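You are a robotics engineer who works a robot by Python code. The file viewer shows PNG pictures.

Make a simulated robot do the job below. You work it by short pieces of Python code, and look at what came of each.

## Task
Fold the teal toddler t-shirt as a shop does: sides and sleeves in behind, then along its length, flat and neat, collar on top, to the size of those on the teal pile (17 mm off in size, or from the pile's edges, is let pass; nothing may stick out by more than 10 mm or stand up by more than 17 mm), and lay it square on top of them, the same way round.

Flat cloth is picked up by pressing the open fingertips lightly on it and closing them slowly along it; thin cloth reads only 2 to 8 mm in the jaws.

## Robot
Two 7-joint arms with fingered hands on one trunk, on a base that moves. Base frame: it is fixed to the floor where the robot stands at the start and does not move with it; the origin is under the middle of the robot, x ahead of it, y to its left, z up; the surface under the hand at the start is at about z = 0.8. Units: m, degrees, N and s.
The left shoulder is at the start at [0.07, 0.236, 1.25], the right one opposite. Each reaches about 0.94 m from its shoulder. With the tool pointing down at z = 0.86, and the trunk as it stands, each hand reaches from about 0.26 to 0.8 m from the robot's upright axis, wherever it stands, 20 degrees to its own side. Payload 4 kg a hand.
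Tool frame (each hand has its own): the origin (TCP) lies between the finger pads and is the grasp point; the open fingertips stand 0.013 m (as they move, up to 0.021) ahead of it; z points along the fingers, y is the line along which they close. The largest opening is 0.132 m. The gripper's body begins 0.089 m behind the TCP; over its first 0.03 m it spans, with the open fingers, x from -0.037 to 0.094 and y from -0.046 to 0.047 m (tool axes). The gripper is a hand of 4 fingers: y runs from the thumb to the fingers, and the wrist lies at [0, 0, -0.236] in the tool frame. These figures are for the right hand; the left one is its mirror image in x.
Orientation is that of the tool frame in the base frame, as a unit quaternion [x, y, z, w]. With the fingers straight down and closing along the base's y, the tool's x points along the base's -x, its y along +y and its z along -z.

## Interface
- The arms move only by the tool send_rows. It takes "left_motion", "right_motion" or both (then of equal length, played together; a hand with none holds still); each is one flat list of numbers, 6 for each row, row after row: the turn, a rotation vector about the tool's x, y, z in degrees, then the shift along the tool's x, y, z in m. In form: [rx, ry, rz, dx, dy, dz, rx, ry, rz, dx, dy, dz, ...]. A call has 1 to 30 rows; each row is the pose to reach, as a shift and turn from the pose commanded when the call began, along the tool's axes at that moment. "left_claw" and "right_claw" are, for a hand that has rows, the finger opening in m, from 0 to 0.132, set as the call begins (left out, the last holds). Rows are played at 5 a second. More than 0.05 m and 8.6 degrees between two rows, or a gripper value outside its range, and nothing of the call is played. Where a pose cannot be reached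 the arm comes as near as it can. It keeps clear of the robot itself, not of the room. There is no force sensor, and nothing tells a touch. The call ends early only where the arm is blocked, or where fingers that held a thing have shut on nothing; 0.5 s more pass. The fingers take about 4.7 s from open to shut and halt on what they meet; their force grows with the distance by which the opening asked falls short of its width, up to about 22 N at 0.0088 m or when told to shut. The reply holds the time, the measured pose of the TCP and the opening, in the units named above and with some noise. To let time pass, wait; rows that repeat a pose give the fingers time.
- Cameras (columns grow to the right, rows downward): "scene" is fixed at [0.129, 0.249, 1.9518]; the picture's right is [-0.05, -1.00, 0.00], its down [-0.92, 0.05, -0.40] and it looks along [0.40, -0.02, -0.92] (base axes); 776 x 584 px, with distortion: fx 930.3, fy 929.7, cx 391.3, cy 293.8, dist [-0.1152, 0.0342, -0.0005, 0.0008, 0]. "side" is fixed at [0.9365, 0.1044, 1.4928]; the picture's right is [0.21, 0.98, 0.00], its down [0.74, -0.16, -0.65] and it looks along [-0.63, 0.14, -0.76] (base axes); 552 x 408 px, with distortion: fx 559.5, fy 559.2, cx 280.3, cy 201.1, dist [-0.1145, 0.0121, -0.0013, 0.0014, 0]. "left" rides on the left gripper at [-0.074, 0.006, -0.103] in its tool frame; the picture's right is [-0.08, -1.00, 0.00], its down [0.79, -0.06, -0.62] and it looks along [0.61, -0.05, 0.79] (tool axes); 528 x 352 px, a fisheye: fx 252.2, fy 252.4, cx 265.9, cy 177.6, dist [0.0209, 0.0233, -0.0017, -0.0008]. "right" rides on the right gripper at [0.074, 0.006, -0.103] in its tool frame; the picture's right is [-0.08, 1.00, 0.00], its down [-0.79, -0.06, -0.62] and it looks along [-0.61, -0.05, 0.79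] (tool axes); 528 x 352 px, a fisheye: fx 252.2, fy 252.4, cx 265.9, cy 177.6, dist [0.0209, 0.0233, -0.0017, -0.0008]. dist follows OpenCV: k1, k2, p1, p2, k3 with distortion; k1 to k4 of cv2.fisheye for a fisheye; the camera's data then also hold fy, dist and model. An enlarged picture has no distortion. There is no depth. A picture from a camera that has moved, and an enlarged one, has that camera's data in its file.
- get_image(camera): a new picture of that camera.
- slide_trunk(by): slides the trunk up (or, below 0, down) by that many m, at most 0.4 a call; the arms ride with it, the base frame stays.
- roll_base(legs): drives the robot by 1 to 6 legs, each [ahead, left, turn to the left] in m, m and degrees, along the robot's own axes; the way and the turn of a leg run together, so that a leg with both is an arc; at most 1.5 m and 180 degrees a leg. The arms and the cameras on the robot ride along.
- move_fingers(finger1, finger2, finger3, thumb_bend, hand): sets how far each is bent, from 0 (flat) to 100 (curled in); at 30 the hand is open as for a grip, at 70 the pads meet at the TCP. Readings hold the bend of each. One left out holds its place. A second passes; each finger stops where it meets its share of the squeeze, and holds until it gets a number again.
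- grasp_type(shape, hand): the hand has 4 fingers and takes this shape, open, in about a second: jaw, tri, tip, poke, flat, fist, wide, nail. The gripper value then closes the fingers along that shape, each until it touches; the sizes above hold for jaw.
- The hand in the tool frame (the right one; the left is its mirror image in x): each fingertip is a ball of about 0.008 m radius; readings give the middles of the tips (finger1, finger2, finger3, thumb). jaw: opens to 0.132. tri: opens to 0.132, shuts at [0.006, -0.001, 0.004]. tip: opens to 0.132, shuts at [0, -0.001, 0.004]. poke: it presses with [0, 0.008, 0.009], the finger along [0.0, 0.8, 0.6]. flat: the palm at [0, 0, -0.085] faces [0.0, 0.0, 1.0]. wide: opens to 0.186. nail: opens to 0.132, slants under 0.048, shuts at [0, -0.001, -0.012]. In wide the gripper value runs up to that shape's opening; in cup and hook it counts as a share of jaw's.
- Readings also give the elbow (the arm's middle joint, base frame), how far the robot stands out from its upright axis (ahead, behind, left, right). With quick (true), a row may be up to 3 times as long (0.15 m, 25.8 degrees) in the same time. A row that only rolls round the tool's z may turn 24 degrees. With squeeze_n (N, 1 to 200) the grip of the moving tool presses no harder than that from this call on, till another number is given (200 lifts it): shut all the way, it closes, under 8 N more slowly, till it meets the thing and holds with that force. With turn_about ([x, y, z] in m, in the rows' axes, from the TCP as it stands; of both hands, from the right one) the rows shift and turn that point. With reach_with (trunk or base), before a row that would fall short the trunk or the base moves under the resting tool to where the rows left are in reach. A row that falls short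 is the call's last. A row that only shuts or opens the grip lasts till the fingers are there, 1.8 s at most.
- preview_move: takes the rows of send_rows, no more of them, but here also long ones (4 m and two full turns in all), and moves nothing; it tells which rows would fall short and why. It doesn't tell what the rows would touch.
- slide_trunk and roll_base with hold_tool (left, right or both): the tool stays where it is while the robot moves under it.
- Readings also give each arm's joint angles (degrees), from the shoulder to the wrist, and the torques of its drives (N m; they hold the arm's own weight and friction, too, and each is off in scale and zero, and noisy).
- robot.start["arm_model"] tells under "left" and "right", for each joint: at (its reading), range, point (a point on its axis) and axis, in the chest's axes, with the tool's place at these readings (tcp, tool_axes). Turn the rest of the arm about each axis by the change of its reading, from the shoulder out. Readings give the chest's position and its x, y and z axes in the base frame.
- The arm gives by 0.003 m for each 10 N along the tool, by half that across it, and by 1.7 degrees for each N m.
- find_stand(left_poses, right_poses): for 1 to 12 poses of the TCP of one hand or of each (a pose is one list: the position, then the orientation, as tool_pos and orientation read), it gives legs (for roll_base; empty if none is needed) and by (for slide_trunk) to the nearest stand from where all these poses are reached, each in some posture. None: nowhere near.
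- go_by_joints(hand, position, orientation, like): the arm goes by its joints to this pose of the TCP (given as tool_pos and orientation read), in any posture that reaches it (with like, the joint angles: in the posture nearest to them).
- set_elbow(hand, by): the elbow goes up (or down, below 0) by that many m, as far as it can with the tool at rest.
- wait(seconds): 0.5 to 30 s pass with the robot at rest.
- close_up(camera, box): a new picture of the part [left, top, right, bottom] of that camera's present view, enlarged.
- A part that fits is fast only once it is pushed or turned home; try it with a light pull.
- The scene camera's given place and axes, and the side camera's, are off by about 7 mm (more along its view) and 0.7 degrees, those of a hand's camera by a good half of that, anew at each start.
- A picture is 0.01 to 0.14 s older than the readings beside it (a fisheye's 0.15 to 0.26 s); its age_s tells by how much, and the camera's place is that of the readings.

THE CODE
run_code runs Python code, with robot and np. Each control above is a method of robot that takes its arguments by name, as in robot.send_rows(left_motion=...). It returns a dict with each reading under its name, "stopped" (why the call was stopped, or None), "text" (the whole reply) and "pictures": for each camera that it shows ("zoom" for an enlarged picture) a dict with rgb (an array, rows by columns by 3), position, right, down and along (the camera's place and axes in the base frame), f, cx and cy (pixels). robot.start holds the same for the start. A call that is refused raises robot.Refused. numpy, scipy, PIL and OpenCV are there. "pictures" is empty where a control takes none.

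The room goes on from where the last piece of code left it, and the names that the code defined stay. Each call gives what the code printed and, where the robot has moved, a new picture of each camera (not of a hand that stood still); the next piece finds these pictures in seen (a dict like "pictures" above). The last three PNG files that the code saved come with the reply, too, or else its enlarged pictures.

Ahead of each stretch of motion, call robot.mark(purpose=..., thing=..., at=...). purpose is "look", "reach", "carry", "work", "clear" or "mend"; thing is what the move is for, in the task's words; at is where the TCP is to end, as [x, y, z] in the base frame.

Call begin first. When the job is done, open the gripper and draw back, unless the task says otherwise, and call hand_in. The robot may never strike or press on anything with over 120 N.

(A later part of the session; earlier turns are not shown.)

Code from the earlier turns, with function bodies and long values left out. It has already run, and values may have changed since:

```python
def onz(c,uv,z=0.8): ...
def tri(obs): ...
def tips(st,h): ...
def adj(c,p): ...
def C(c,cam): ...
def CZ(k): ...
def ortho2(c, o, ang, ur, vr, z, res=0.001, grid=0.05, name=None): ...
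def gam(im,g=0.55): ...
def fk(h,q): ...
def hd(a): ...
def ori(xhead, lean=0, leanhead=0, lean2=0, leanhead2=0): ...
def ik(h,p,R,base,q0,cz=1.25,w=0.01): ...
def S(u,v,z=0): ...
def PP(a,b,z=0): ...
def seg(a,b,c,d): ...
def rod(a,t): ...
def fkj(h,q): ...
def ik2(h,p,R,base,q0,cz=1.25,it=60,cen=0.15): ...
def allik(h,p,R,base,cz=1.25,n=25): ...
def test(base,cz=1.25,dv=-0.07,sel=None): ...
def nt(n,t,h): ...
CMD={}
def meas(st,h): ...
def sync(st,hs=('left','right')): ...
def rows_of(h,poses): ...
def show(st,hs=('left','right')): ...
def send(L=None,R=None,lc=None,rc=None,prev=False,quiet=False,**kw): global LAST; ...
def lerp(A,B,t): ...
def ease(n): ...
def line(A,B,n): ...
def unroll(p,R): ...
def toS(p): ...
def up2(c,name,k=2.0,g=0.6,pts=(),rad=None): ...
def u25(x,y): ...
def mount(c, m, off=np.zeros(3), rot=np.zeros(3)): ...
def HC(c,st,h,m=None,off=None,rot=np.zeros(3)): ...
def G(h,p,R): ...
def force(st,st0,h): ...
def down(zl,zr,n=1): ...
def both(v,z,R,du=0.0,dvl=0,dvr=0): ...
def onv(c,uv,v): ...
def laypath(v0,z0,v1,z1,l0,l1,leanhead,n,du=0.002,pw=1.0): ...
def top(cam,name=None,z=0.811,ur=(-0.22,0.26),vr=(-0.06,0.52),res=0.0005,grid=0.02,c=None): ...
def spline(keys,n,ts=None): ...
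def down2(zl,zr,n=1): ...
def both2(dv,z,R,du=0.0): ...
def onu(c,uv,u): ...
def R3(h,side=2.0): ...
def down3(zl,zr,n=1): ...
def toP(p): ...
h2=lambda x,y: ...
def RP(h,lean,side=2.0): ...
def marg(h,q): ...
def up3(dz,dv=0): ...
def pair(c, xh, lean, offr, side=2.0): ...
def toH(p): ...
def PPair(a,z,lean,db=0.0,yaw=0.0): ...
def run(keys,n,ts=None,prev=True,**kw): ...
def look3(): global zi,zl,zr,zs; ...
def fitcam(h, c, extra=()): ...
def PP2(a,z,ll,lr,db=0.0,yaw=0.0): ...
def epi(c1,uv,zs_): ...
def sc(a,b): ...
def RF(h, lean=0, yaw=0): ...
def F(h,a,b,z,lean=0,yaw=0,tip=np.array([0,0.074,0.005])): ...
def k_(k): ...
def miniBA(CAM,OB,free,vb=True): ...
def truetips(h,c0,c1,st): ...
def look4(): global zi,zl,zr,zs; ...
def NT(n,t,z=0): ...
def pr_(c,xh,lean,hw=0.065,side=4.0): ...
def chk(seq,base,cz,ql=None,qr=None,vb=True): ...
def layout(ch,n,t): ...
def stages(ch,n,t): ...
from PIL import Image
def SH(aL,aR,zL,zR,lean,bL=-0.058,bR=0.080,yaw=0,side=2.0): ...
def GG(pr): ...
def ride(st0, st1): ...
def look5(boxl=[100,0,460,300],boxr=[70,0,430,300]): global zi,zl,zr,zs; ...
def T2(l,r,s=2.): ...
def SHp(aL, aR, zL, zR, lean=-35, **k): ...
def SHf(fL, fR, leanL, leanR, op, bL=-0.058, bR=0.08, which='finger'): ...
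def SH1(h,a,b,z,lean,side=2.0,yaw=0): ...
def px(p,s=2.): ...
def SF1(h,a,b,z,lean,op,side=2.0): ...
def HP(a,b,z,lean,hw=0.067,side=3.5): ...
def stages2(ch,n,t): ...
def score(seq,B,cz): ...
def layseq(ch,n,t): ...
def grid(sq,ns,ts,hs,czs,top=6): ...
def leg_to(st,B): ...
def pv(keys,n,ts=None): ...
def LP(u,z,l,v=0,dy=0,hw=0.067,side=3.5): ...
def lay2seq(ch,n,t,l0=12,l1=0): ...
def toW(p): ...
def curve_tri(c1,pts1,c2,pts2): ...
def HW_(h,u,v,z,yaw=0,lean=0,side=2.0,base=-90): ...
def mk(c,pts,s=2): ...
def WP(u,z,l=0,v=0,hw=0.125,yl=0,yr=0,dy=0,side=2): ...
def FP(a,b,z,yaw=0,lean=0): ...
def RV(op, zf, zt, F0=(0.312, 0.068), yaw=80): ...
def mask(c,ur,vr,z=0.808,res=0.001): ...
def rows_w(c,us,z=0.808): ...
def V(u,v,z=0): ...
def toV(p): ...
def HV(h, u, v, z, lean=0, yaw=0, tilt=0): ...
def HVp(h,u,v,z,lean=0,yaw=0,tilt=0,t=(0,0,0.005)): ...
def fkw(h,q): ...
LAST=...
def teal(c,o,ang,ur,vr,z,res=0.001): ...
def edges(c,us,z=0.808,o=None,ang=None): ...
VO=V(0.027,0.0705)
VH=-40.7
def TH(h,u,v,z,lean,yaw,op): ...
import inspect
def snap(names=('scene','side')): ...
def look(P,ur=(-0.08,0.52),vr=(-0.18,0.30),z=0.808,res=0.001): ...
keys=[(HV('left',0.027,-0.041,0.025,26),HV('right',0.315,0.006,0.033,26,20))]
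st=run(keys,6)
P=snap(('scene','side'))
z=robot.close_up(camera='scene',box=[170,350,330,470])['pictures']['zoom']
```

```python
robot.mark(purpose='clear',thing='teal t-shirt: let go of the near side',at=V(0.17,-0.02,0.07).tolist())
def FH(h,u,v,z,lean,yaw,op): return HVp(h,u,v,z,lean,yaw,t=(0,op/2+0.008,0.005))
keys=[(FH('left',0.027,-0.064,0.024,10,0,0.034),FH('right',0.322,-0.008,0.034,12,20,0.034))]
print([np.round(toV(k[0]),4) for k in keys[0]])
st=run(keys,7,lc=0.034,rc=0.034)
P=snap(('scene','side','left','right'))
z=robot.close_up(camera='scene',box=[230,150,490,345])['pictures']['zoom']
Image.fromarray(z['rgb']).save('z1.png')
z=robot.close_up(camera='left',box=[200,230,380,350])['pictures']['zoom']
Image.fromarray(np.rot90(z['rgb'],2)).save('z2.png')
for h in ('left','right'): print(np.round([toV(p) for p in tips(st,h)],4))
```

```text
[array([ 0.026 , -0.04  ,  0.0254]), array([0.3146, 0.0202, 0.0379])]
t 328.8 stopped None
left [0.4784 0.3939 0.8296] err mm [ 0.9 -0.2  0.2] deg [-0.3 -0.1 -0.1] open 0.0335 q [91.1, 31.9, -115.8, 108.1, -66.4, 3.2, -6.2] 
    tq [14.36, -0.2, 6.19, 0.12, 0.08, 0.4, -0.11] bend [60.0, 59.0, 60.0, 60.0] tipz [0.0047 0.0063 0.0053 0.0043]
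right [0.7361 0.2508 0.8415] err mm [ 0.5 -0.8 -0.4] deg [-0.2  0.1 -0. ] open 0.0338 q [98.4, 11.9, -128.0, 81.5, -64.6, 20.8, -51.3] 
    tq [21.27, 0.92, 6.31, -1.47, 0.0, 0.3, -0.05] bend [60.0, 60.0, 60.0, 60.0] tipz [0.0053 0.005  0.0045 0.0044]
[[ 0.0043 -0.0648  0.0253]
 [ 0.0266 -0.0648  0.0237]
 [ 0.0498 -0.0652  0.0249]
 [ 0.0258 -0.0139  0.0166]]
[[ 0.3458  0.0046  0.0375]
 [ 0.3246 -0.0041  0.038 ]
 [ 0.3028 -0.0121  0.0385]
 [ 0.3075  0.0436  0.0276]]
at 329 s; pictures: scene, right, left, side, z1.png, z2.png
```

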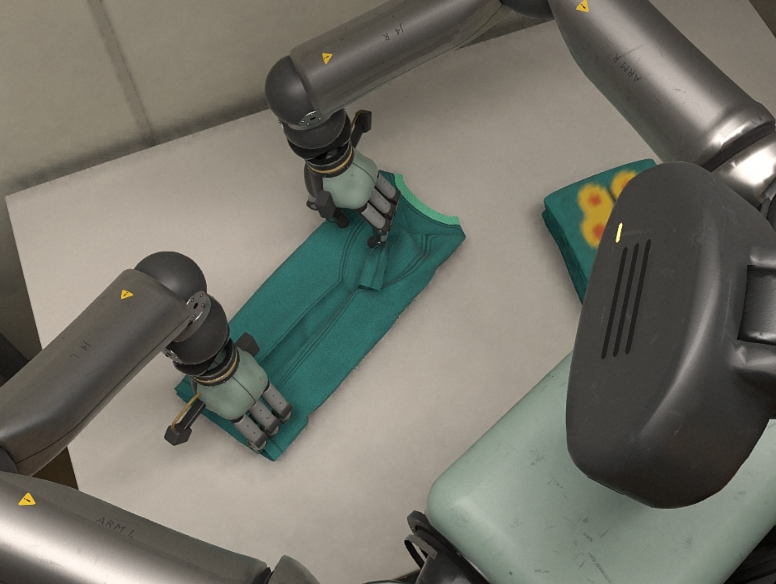

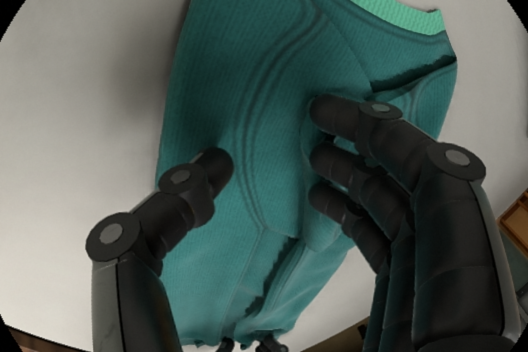

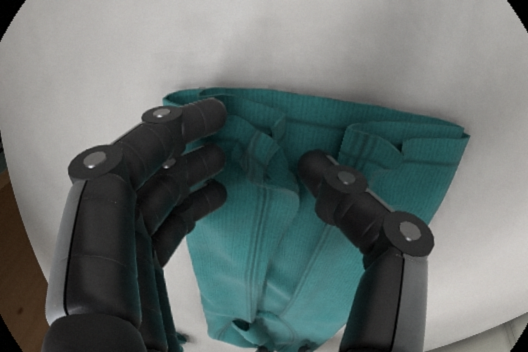

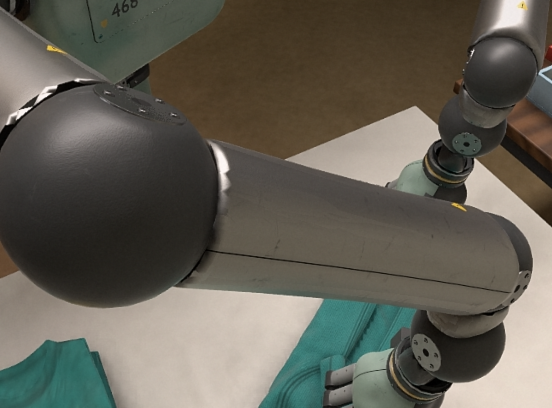

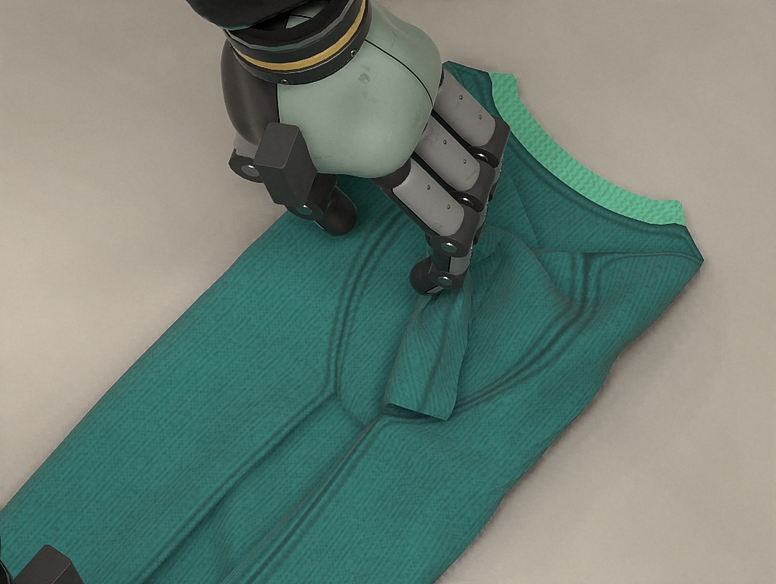

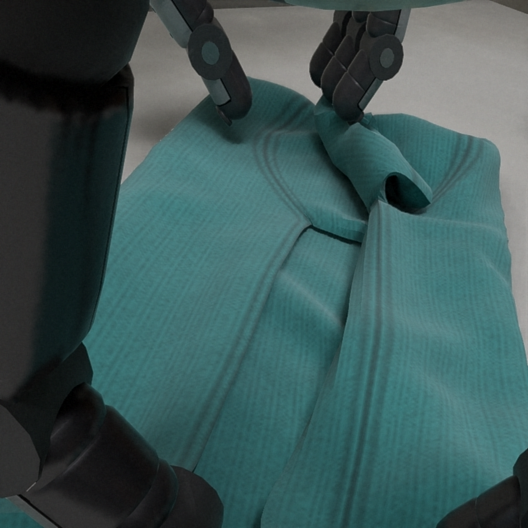

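```python
robot.mark(purpose='reach',thing='rolled cuff of the teal t-shirt',at=V(0.30,-0.045,0.06).tolist())
keys=[(FH('left',0.027,-0.066,0.040,8,0,0.034),FH('right',0.322,-0.012,0.054,10,20,0.034)),
      (FH('left',0.027,-0.070,0.052,4,0,0.034),FH('right',0.312,-0.065,0.062,4,22,0.034))]
st=run(keys,7)
P=snap(('scene','side','left','right'))
z=robot.close_up(camera='scene',box=[300,170,480,305])['pictures']['zoom']
Image.fromarray(z['rgb']).save('z1.png')
z=robot.close_up(camera='left',box=[200,230,380,350])['pictures']['zoom']
Image.fromarray(np.rot90(z['rgb'],2)).save('z2.png')
z=robot.close_up(camera='left',box=[150,50,450,230])['pictures']['zoom']
Image.fromarray(z['rgb']).save('z3.png')
```

```text
t 330.7 stopped None
left [0.4743 0.3892 0.8596] err mm [ 0.8 -0.2 -0.4] deg [-0.1  0.1 -0.1] open 0.0335 q [94.5, 33.5, -114.2, 116.9, -68.7, -2.3, 0.8] 
    tq [13.63, -0.91, 6.02, 0.1, 0.02, 0.2, -0.11] bend [60.0, 59.0, 60.0, 60.0] tipz [0.0047 0.0063 0.0053 0.0043]
right [0.6903 0.2142 0.8731] err mm [ 0.4 -0.8 -0.3] deg [0.2 0.1 0. ] open 0.0338 q [103.3, 23.6, -123.4, 107.2, -62.3, 6.7, -40.6] 
    tq [18.26, 0.56, 7.31, -0.02, 0.1, 0.24, -0.04] bend [60.0, 60.0, 60.0, 60.0] tipz [0.0053 0.005  0.0045 0.0044]
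at 331 s; pictures: scene, right, left, side, z1.png, z2.png, z3.png
```

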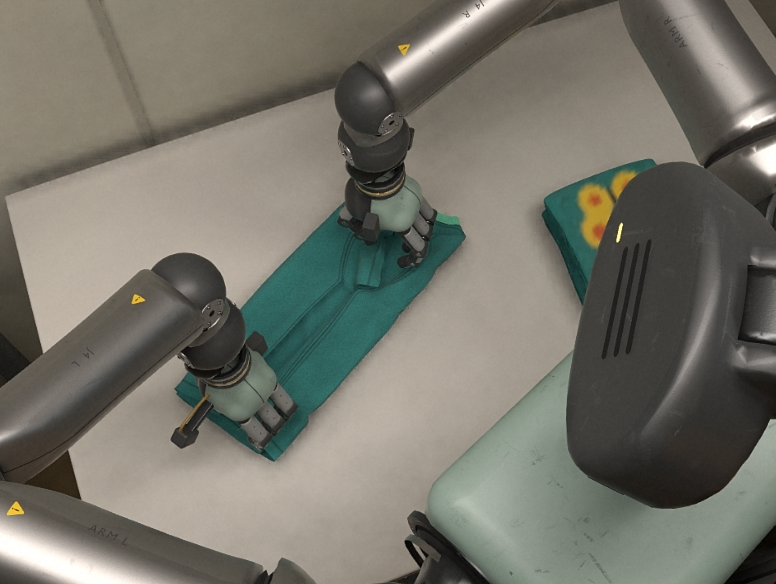

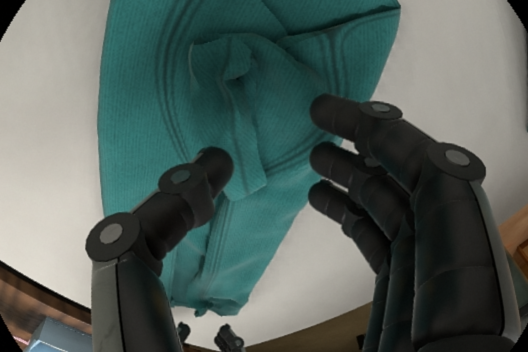

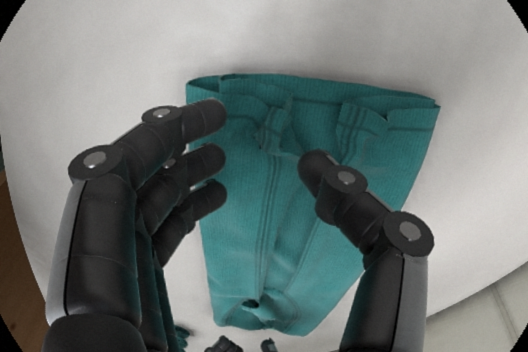

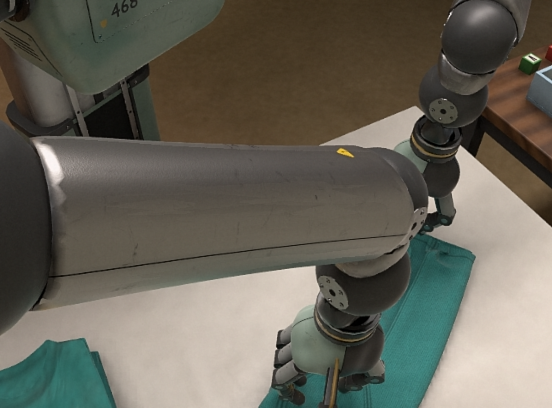

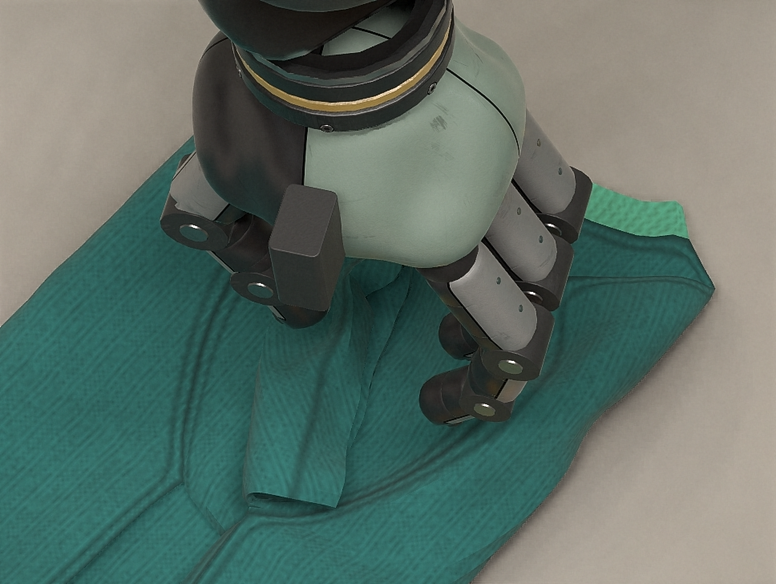

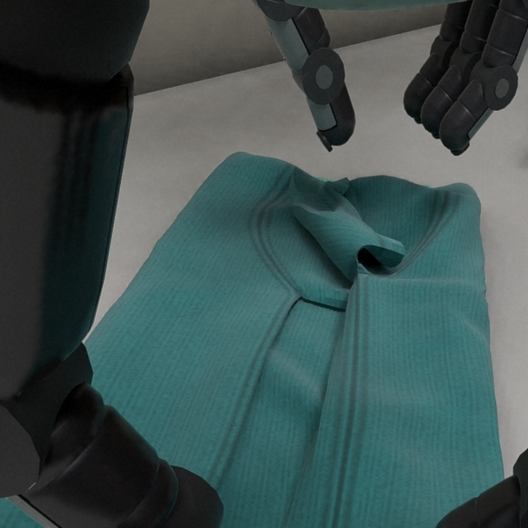

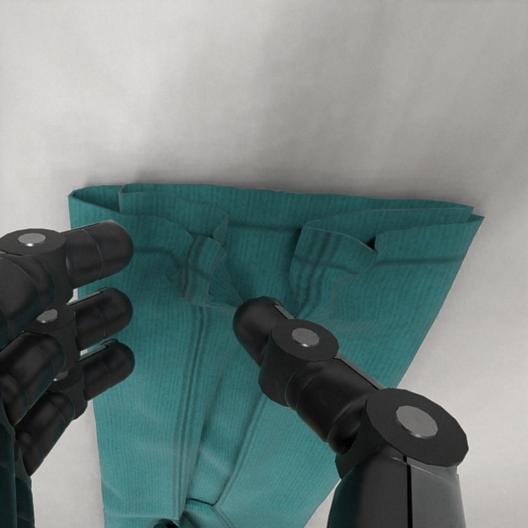

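```python
zr=robot.close_up(camera='right',box=[140,10,380,220])['pictures']['zoom']
Image.fromarray(zr['rgb']).save('z1.png')
zs=robot.close_up(camera='scene',box=[335,225,445,305])['pictures']['zoom']
Image.fromarray(zs['rgb']).save('z2.png')
zl=robot.close_up(camera='left',box=[205,280,305,345])['pictures']['zoom']
Image.fromarray(zl['rgb']).save('z3.png')
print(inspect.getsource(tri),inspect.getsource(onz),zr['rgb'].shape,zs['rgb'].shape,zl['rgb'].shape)
```

```text
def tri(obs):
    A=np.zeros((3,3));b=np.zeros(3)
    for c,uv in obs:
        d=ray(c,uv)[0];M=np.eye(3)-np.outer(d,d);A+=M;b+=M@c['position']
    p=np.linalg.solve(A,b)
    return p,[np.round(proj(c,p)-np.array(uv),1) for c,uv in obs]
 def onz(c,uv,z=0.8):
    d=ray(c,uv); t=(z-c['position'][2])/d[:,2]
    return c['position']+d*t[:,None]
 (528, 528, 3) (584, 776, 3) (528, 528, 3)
at 331 s; pictures: z1.png, z2.png, z3.png
```

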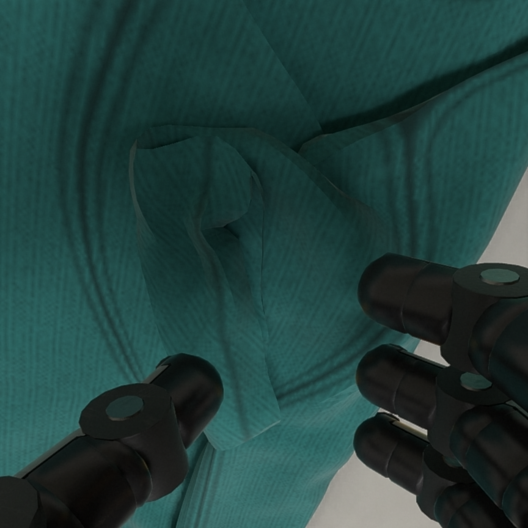

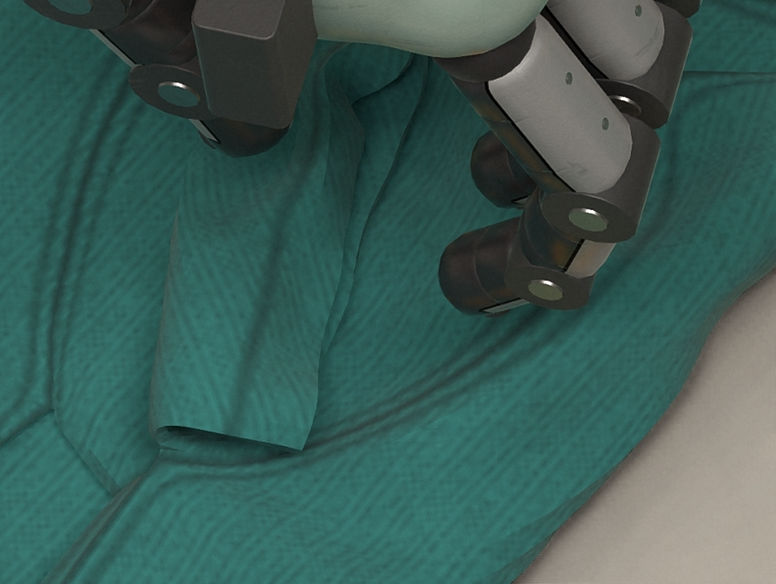

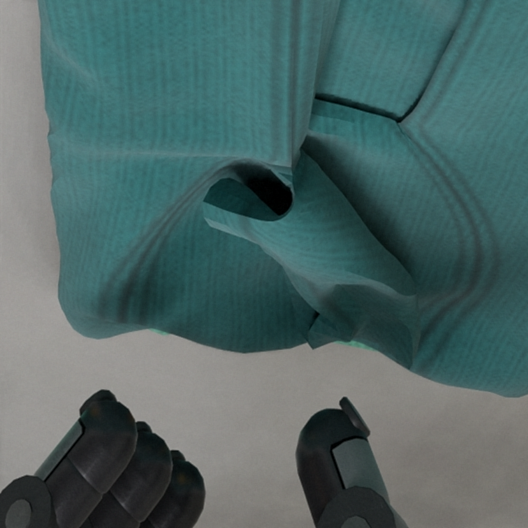

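```python
cs=C(zs,'scene');cr=HC(zr,LAST,'right');cl=HC(zl,LAST,'left')
def T(name,obs):
    p,r=tri(obs);print(name,np.round(toV(p),4),r);return toV(p)
T('cuff corner',[(cs,(303,451)),(cr,(281,421)),(cl,(204,201))])
T('cuff corner sl',[(cs,(303,451)),(cl,(204,201))])
T('near armpit',[(cs,(160,450)),(cl,(293,165))])
T('far armpit',[(cs,(51,408)),(cl,(399,122))])
T('band top at hinge',[(cs,(160,429)),(cl,(290,205))])
T('crumple',[(cs,(353,103)),(cr,(203,230))])
T('top corner',[(cr,(262,190)),(cl,(311,348))])
T('hinge top',[(cr,(135,143)),(cl,(413,366))])
for nm,uv in [('hinge top',(135,143)),('cuffedge mid',(262,300)),('sleeve top',(255,128)),('cross',(322,132))]:
    print(nm,[np.round(toV(onz(cr,uv,0.804+z)[0]),3) for z in (0.01,0.02,0.03)])
```

```text
cuff corner [ 0.2638 -0.0561  0.0272] [array([-5.8, -2.8]), array([-0.2, -1.2]), array([-5. , -0.2])]
cuff corner sl [ 0.2647 -0.0559  0.0263] [array([-3.6, -4.8]), array([-3.7, -2.3])]
near armpit [ 0.2499 -0.0337  0.0217] [array([-1.6, -2.1]), array([-1.7, -0.9])]
far armpit [ 0.2489 -0.0074  0.008 ] [array([-2.4, -2.6]), array([-2.3, -1.1])]
band top at hinge [ 0.2501 -0.0337  0.0312] [array([-2.4, -2.9]), array([-2.4, -1.4])]
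crumple [ 0.3279 -0.0155  0.0252] [array([-20.1,  -5.9]), array([13.5, -2.1])]
top corner [ 0.3428 -0.0229  0.0317] [array([-7.9, -2.1]), array([-7.3,  0.1])]
hinge top [0.3441 0.0093 0.0325] [array([-2.7, -0.6]), array([-2. , -0.5])]
hinge top [array([0.34 , 0.012, 0.01 ]), array([0.342, 0.011, 0.02 ]), array([0.344, 0.009, 0.03 ])]
cuffedge mid [array([ 0.303, -0.037,  0.01 ]), array([ 0.308, -0.036,  0.02 ]), array([ 0.312, -0.034,  0.03 ])]
sleeve top [array([ 0.354, -0.02 ,  0.01 ]), array([ 0.355, -0.02 ,  0.02 ]), array([ 0.356, -0.019,  0.03 ])]
cross [array([ 0.359, -0.04 ,  0.01 ]), array([ 0.36 , -0.038,  0.02 ]), array([ 0.36 , -0.036,  0.03 ])]
at 331 s; pictures: none, as the robot has not moved
```

```python
robot.mark(purpose='work',thing='teal t-shirt: brush the rolled cuff flat',at=V(0.28,0.03,0.04).tolist())
ks=[FH('right',0.313,-0.064,0.040,-10,24,0.06),FH('right',0.312,-0.060,0.029,-14,24,0.06),FH('right',0.301,-0.036,0.028,-14,24,0.06),FH('right',0.290,-0.011,0.027,-14,24,0.06)]
R_=spline([CMD['right']]+ks,14,ts=[0,0.25,0.42,0.7,1])
o=send(R=R_,prev=True)
st=send(R=R_,rc=0.06)
print(np.round([toV(p) for p in tips(st,'right')],4))
P=snap(('scene','side','left','right'))
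z=robot.close_up(camera='scene',box=[300,170,480,305])['pictures']['zoom']
Image.fromarray(z['rgb']).save('z1.png')
z=robot.close_up(camera='left',box=[200,250,340,350])['pictures']['zoom']
Image.fromarray(np.rot90(z['rgb'],2)).save('z2.png')
```

```text
every row is in reach
right fingertips at the last pose, as now bent (base frame): [[0.727, 0.253, 0.838], [0.705, 0.258, 0.838], [0.682, 0.265, 0.838], [0.719, 0.306, 0.851]]
t 333.9 stopped None
left [0.4743 0.3891 0.8595] err mm [ 0.8 -0.3 -0.5] deg [-0.1  0.1 -0.1] open 0.0335 q [94.5, 33.5, -114.2, 116.9, -68.7, -2.3, 0.8] 
    tq [13.9, 0.03, 6.12, 0.32, 0.06, 0.14, -0.06] bend [60.0, 59.0, 60.0, 60.0] tipz [0.0047 0.0063 0.0053 0.0043]
right [0.711  0.2801 0.8489] err mm [ 0.4 -0.4 -0.3] deg [-0.1 -0.   0.1] open 0.0595 q [98.9, 26.2, -123.8, 106.8, -49.2, -10.4, -46.5] 
    tq [19.31, 0.86, 7.73, 0.8, 0.55, -0.19, 0.05] bend [52.0, 52.0, 52.0, 52.0] tipz [0.0057 0.0053 0.0053 0.0042]
[[ 0.3127  0.0024  0.0302]
 [ 0.2923 -0.0065  0.0306]
 [ 0.2708 -0.0151  0.0308]
 [ 0.262   0.0617  0.0503]]
at 334 s; pictures: scene, right, side, z1.png, z2.png
```

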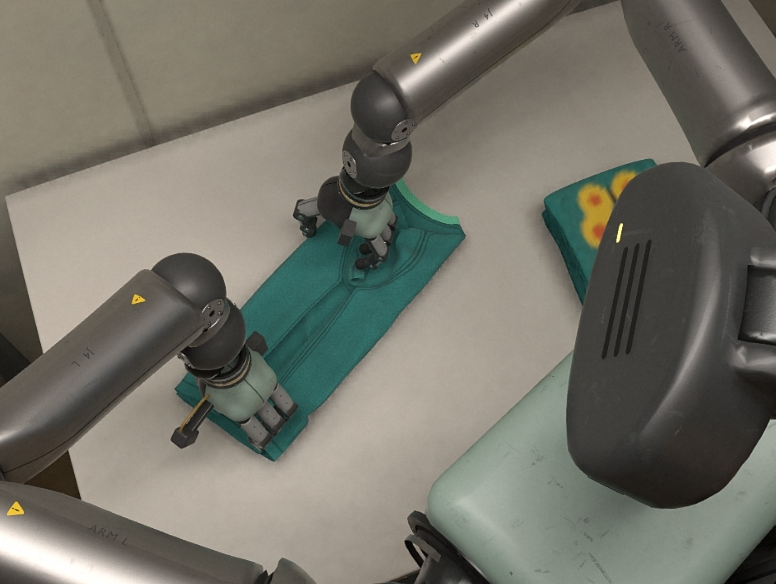

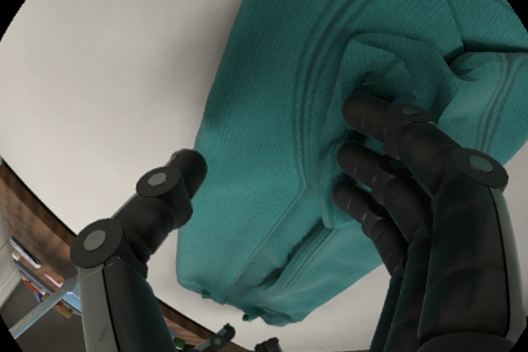

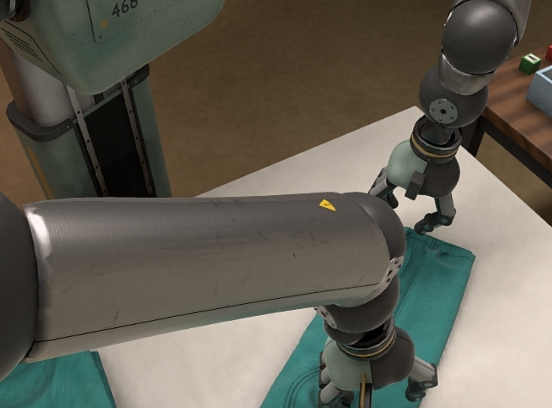

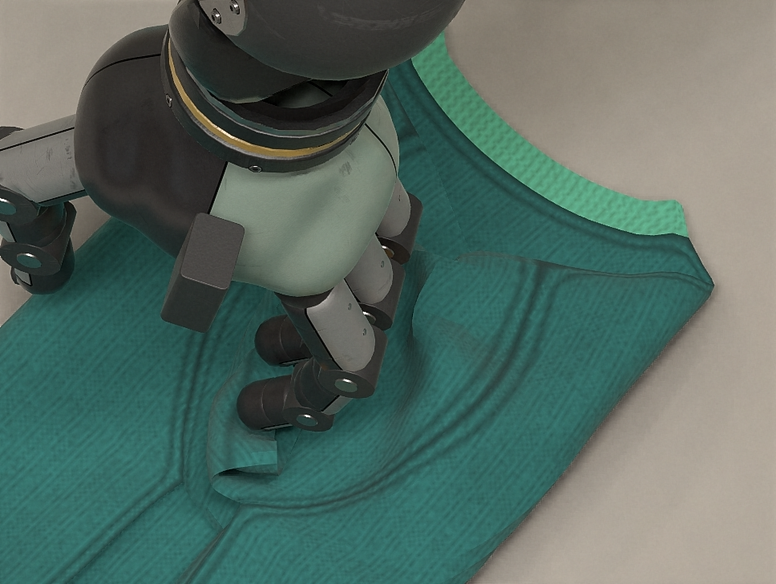

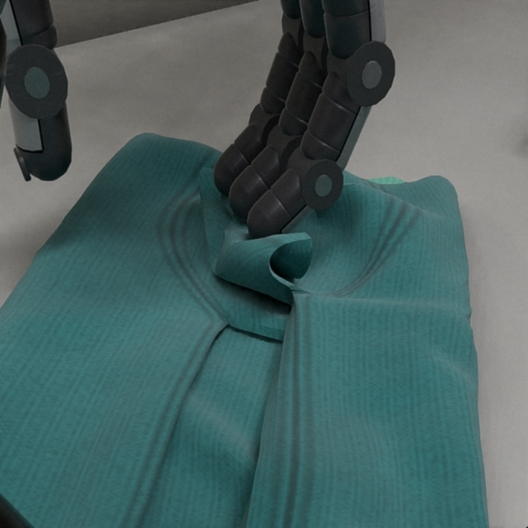

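```python
ks=[FH('right',0.281,0.005,0.023,-14,24,0.06),FH('right',0.272,0.022,0.021,-14,24,0.06)]
R_=spline([CMD['right']]+ks,7)
st=send(R=R_)
print(np.round([toV(p) for p in tips(st,'right')],4))
P=snap(('scene','side','left','right'))
z=robot.close_up(camera='scene',box=[300,170,480,305])['pictures']['zoom']
Image.fromarray(z['rgb']).save('z1.png')
z=robot.close_up(camera='left',box=[200,250,340,350])['pictures']['zoom']
Image.fromarray(np.rot90(z['rgb'],2)).save('z2.png')
z=robot.close_up(camera='right',box=[250,10,500,250])['pictures']['zoom']
Image.fromarray(z['rgb']).save('z3.png')
```

```text
t 336.1 stopped None
left [0.4742 0.3891 0.8595] err mm [ 0.7 -0.3 -0.5] deg [-0.1  0.1 -0.1] open 0.0335 q [94.5, 33.5, -114.2, 116.9, -68.7, -2.3, 0.8] 
    tq [14.05, -0.15, 6.08, 0.36, 0.09, 0.15, -0.08] bend [60.0, 59.0, 60.0, 60.0] tipz [0.0047 0.0063 0.0053 0.0043]
right [0.7192 0.3167 0.8428] err mm [ 0.8 -0.6 -0.4] deg [-0.1 -0.   0.1] open 0.0595 q [97.1, 21.5, -122.6, 98.7, -49.1, -7.4, -48.1] 
    tq [20.24, 1.5, 7.7, 0.48, 0.69, -0.18, 0.04] bend [52.0, 52.0, 52.0, 52.0] tipz [0.0057 0.0053 0.0053 0.0042]
[[0.2951 0.0355 0.0241]
 [0.2747 0.0266 0.0245]
 [0.2532 0.018  0.0247]
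 [0.2444 0.0948 0.0442]]
at 337 s; pictures: scene, right, side, z1.png, z2.png, z3.png
```

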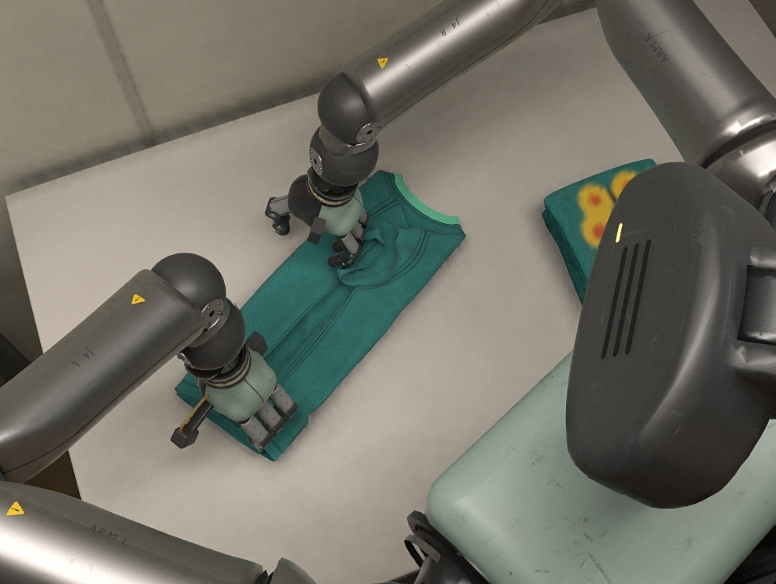

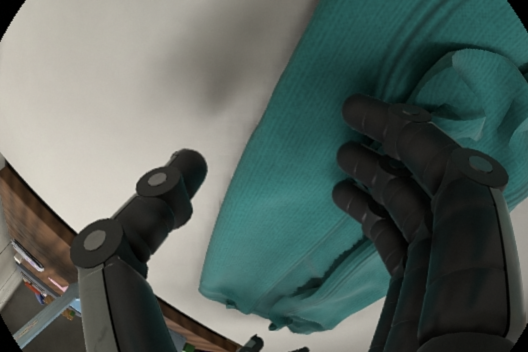

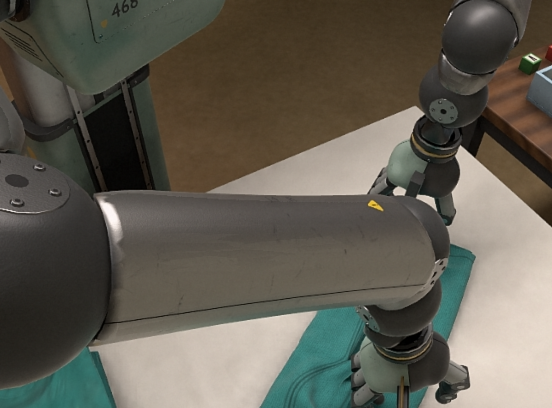

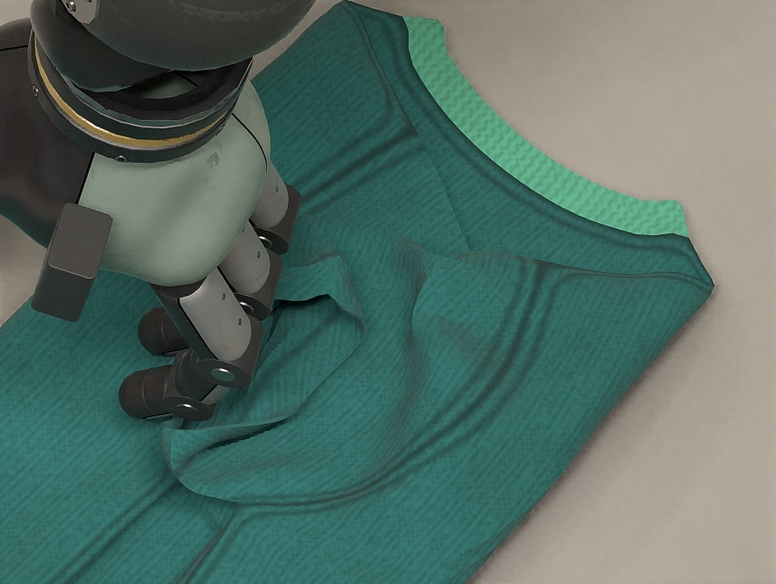

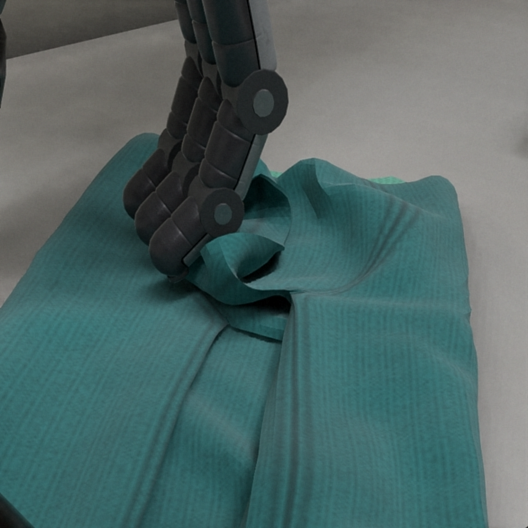

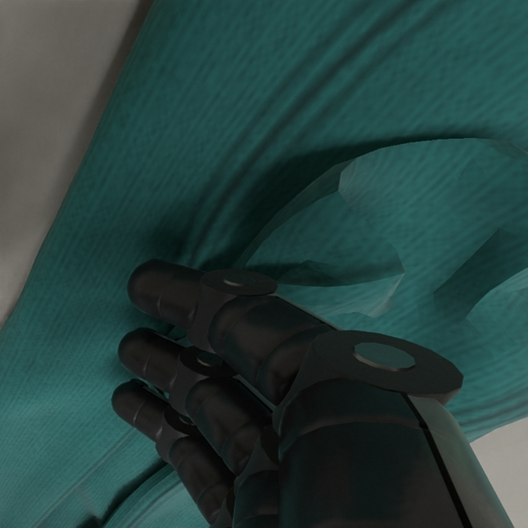

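```python
robot.mark(purpose='reach',thing='gaping cuff of the teal t-shirt',at=V(0.30,-0.03,0.07).tolist())
ks=[FH('right',0.270,0.028,0.040,-12,24,0.06),FH('right',0.285,0.0,0.062,-8,22,0.06),FH('right',0.312,-0.062,0.058,-6,20,0.06)]
R_=spline([CMD['right']]+ks,10)
st=send(R=R_)
print(np.round([toV(p) for p in tips(st,'right')],4))
zs=robot.close_up(camera='scene',box=[320,200,450,298])['pictures']['zoom']
Image.fromarray(zs['rgb']).save('z1.png')
zl=robot.close_up(camera='left',box=[205,270,315,350])['pictures']['zoom']
Image.fromarray(zl['rgb']).save('z2.png')
zr=robot.close_up(camera='right',box=[160,20,400,230])['pictures']['zoom']
Image.fromarray(zr['rgb']).save('z3.png')
```

```text
t 339.1 stopped None
left [0.4743 0.3891 0.8595] err mm [ 0.8 -0.3 -0.5] deg [-0.1  0.1 -0.1] open 0.0335 q [94.4, 33.5, -114.2, 116.8, -68.7, -2.3, 0.7] 
    tq [13.84, -0.88, 6.07, 0.35, 0.04, 0.13, -0.05] bend [60.0, 59.0, 60.0, 60.0] tipz [0.0047 0.0063 0.0053 0.0043]
right [0.6974 0.2272 0.8747] err mm [ 0.5 -1.  -0.4] deg [ 0.2 -0.1  0.3] open 0.0595 q [102.9, 28.7, -122.5, 113.1, -57.8, -4.6, -38.4] 
    tq [18.29, 0.19, 7.66, 0.3, 0.33, 0.1, 0.02] bend [52.0, 52.0, 52.0, 52.0] tipz [0.0057 0.0053 0.0053 0.0042]
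[[ 0.3358 -0.0504  0.0609]
 [ 0.3148 -0.0579  0.0613]
 [ 0.2928 -0.065   0.0614]
 [ 0.2885  0.0141  0.0707]]
at 339 s; pictures: scene, right, side, z1.png, z2.png, z3.png
```

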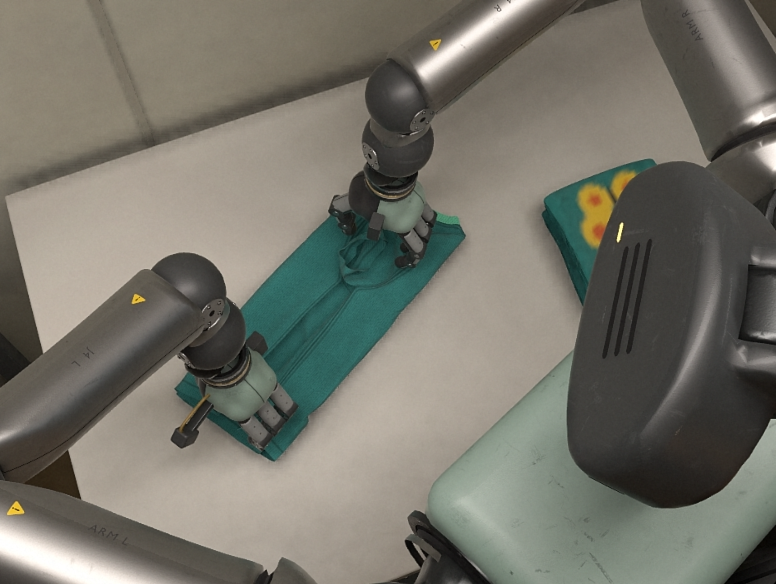

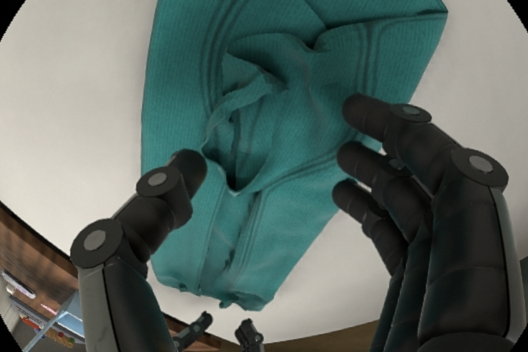

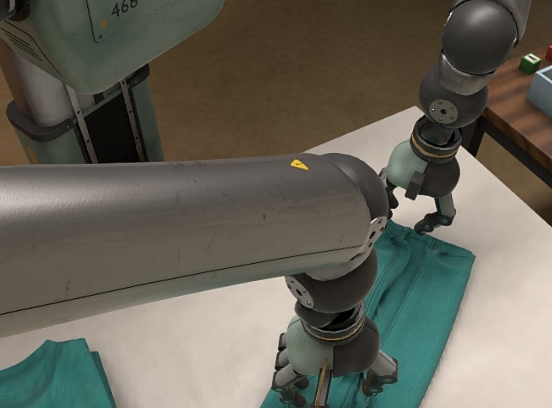

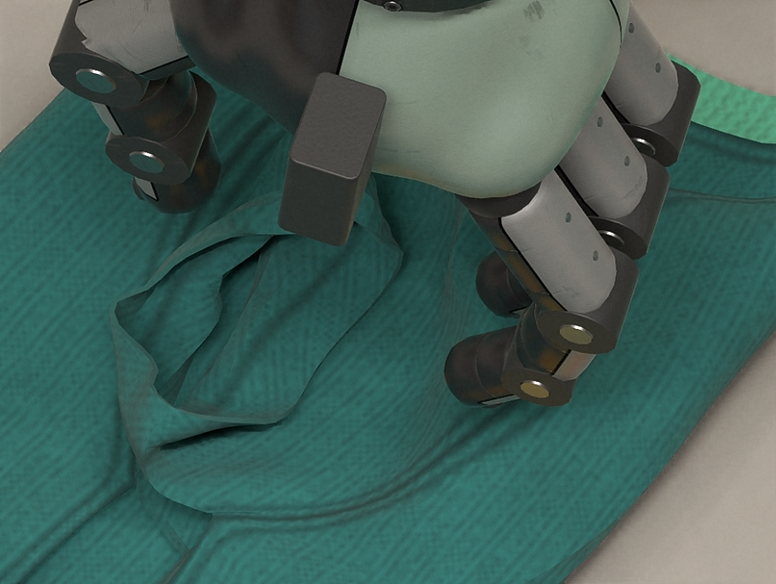

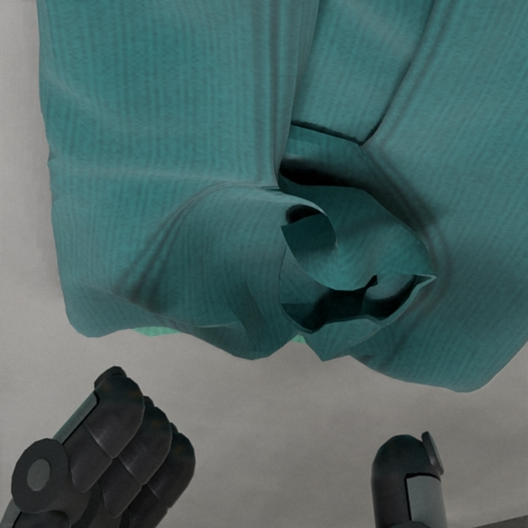

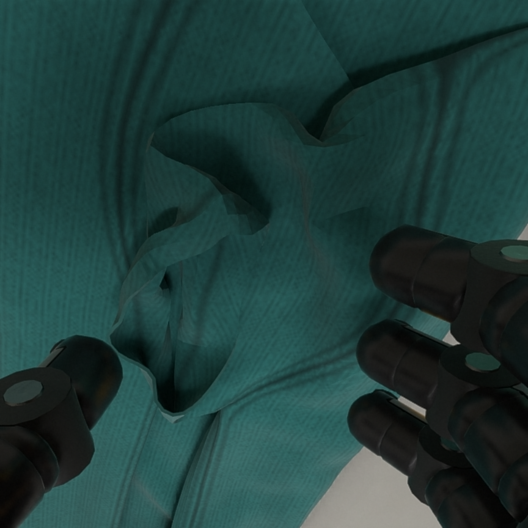

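```python
cs=C(zs,'scene');cr=HC(zr,LAST,'right');cl=HC(zl,LAST,'left')
T('lower kink',[(cs,(114,305)),(cr,(110,336)),(cl,(436,277))])
T('bottom corner',[(cs,(165,400)),(cr,(170,420)),(cl,(345,291))])
T('upper ply near bottom',[(cs,(287,420)),(cl,(281,226))])
T('upper ply top',[(cs,(404,258)),(cr,(271,215)),(cl,(281,305))])
T('armpit',[(cs,(212,513)),(cr,(215,411)),(cl,(276,186))])
T('hinge top',[(cr,(151,143)),(cl,(350,357))])
T('ridge top',[(cr,(318,143)),(cl,(255,358))])
T('top corner',[(cr,(222,190)),(cl,(323,360))])
for nm,uv in [('upper edge mid',(345,330)),('lower edge mid',(200,235)),('under bottom',(140,470))]:
    print(nm,[np.round(toV(onz(cs,uv,0.804+z)[0]),3) for z in (0.02,0.03,0.04)])
ortho2(cr,VO,VH,(0.22,0.40),(-0.07,0.11),0.804+0.03,0.0003,0.02,'o.png');
```

```text
lower kink [0.2731 0.0165 0.0316] [array([-2.7, -1.5]), array([-3.2, -0.5]), array([-6.3, -2.1])]
bottom corner [ 0.2555 -0.012   0.0455] [array([-5.1,  0.9]), array([-3.8, -2.8]), array([-9.3,  1.5])]
upper ply near bottom [ 0.2787 -0.0282  0.0204] [array([-3.7, -4.1]), array([-3.8, -2.1])]
upper ply top [ 0.3274 -0.0251  0.0236] [array([-0.9, -7.7]), array([-4.1,  1.8]), array([-6.2, -4.5])]
armpit [ 0.2474 -0.0307  0.0245] [array([-5.8,  1.1]), array([ 2.3, -1.6]), array([-0.9,  2.8])]
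hinge top [0.3397 0.006  0.0339] [array([17.8,  4.2]), array([13.8,  5. ])]
ridge top [ 0.3516 -0.0301  0.0328] [array([-3.5, -1.1]), array([-2.8,  0. ])]
top corner [ 0.3342 -0.0092  0.0364] [array([-4.8, -1.2]), array([-4.1, -0.8])]
upper edge mid [array([ 0.305, -0.026,  0.02 ]), array([ 0.301, -0.029,  0.03 ]), array([ 0.297, -0.032,  0.04 ])]
lower edge mid [array([0.304, 0.015, 0.02 ]), array([0.3  , 0.012, 0.03 ]), array([0.296, 0.008, 0.04 ])]
under bottom [array([ 0.249, -0.011,  0.02 ]), array([ 0.245, -0.014,  0.03 ]), array([ 0.242, -0.017,  0.04 ])]
at 339 s; pictures: o.png
```

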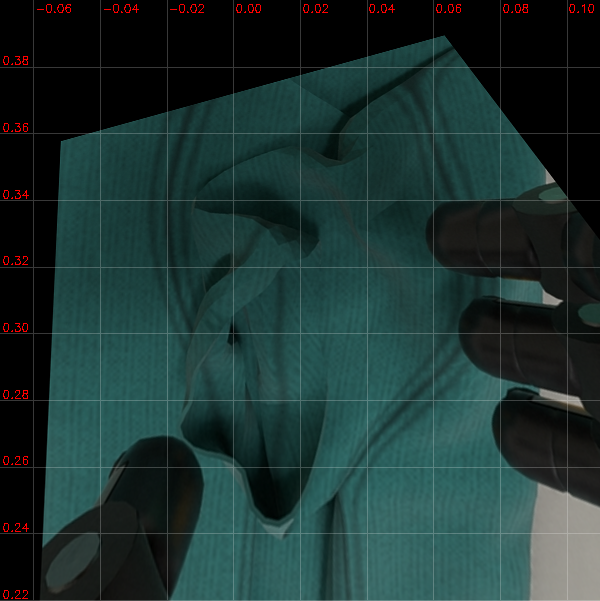

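```python
robot.mark(purpose='work',thing='teal t-shirt: smooth the cuff out flat',at=V(0.29,0.08,0.03).tolist())
op=0.10
ks=[FH('right',0.304,-0.034,0.048,-6,6,op),FH('right',0.301,-0.027,0.034,-6,5,op),FH('right',0.301,-0.026,0.024,-6,5,op)]
R1=spline([CMD['right']]+ks,10,ts=[0,0.55,0.8,1])
R2=spline([R1[-1],FH('right',0.299,-0.008,0.0235,-6,9,op),FH('right',0.297,0.012,0.022,-6,14,op)],8)
o=send(R=R1+R2,prev=True)
st=send(R=R1+R2,rc=op)
print(np.round([toV(p) for p in tips(st,'right')],4))
def three():
    global zs,zl,zr
    zs=robot.close_up(camera='scene',box=[310,185,470,305])['pictures']['zoom']
    Image.fromarray(zs['rgb']).save('z1.png')
    zl=robot.close_up(camera='left',box=[200,260,330,350])['pictures']['zoom']
    Image.fromarray(np.rot90(zl['rgb'],2)).save('z2.png')
    zr=robot.close_up(camera='right',box=[260,10,520,250])['pictures']['zoom']
    Image.fromarray(zr['rgb']).save('z3.png')
three()
```

```text
every row is in reach
right fingertips at the last pose, as now bent (base frame): [[0.751, 0.267, 0.832], [0.73, 0.277, 0.832], [0.71, 0.288, 0.832], [0.764, 0.345, 0.841]]
t 343.2 stopped None
left [0.474  0.3893 0.8595] err mm [ 0.5 -0.1 -0.5] deg [-0.1  0.1 -0.1] open 0.0335 q [94.5, 33.5, -114.2, 116.9, -68.7, -2.3, 0.8] 
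    tq [13.9, -0.18, 6.07, 0.21, 0.11, 0.16, -0.09] bend [60.0, 59.0, 60.0, 60.0] tipz [0.0047 0.0063 0.0053 0.0043]
right [0.7467 0.3095 0.8404] err mm [ 0.4 -0.8 -0.8] deg [-0.1 -0.1 -0. ] open 0.0989 q [97.2, 17.5, -123.1, 88.7, -55.3, 2.9, -41.9] 
    tq [20.43, 1.52, 7.67, -0.56, 0.37, 0.04, 0.06] bend [40.0, 40.0, 40.0, 40.0] tipz [0.0044 0.0058 0.0061 0.0039]
[[0.3217 0.0212 0.0261]
 [0.2994 0.0167 0.0247]
 [0.2771 0.0108 0.0243]
 [0.2717 0.129  0.0386]]
at 344 s; pictures: scene, right, side, z1.png, z2.png, z3.png
```

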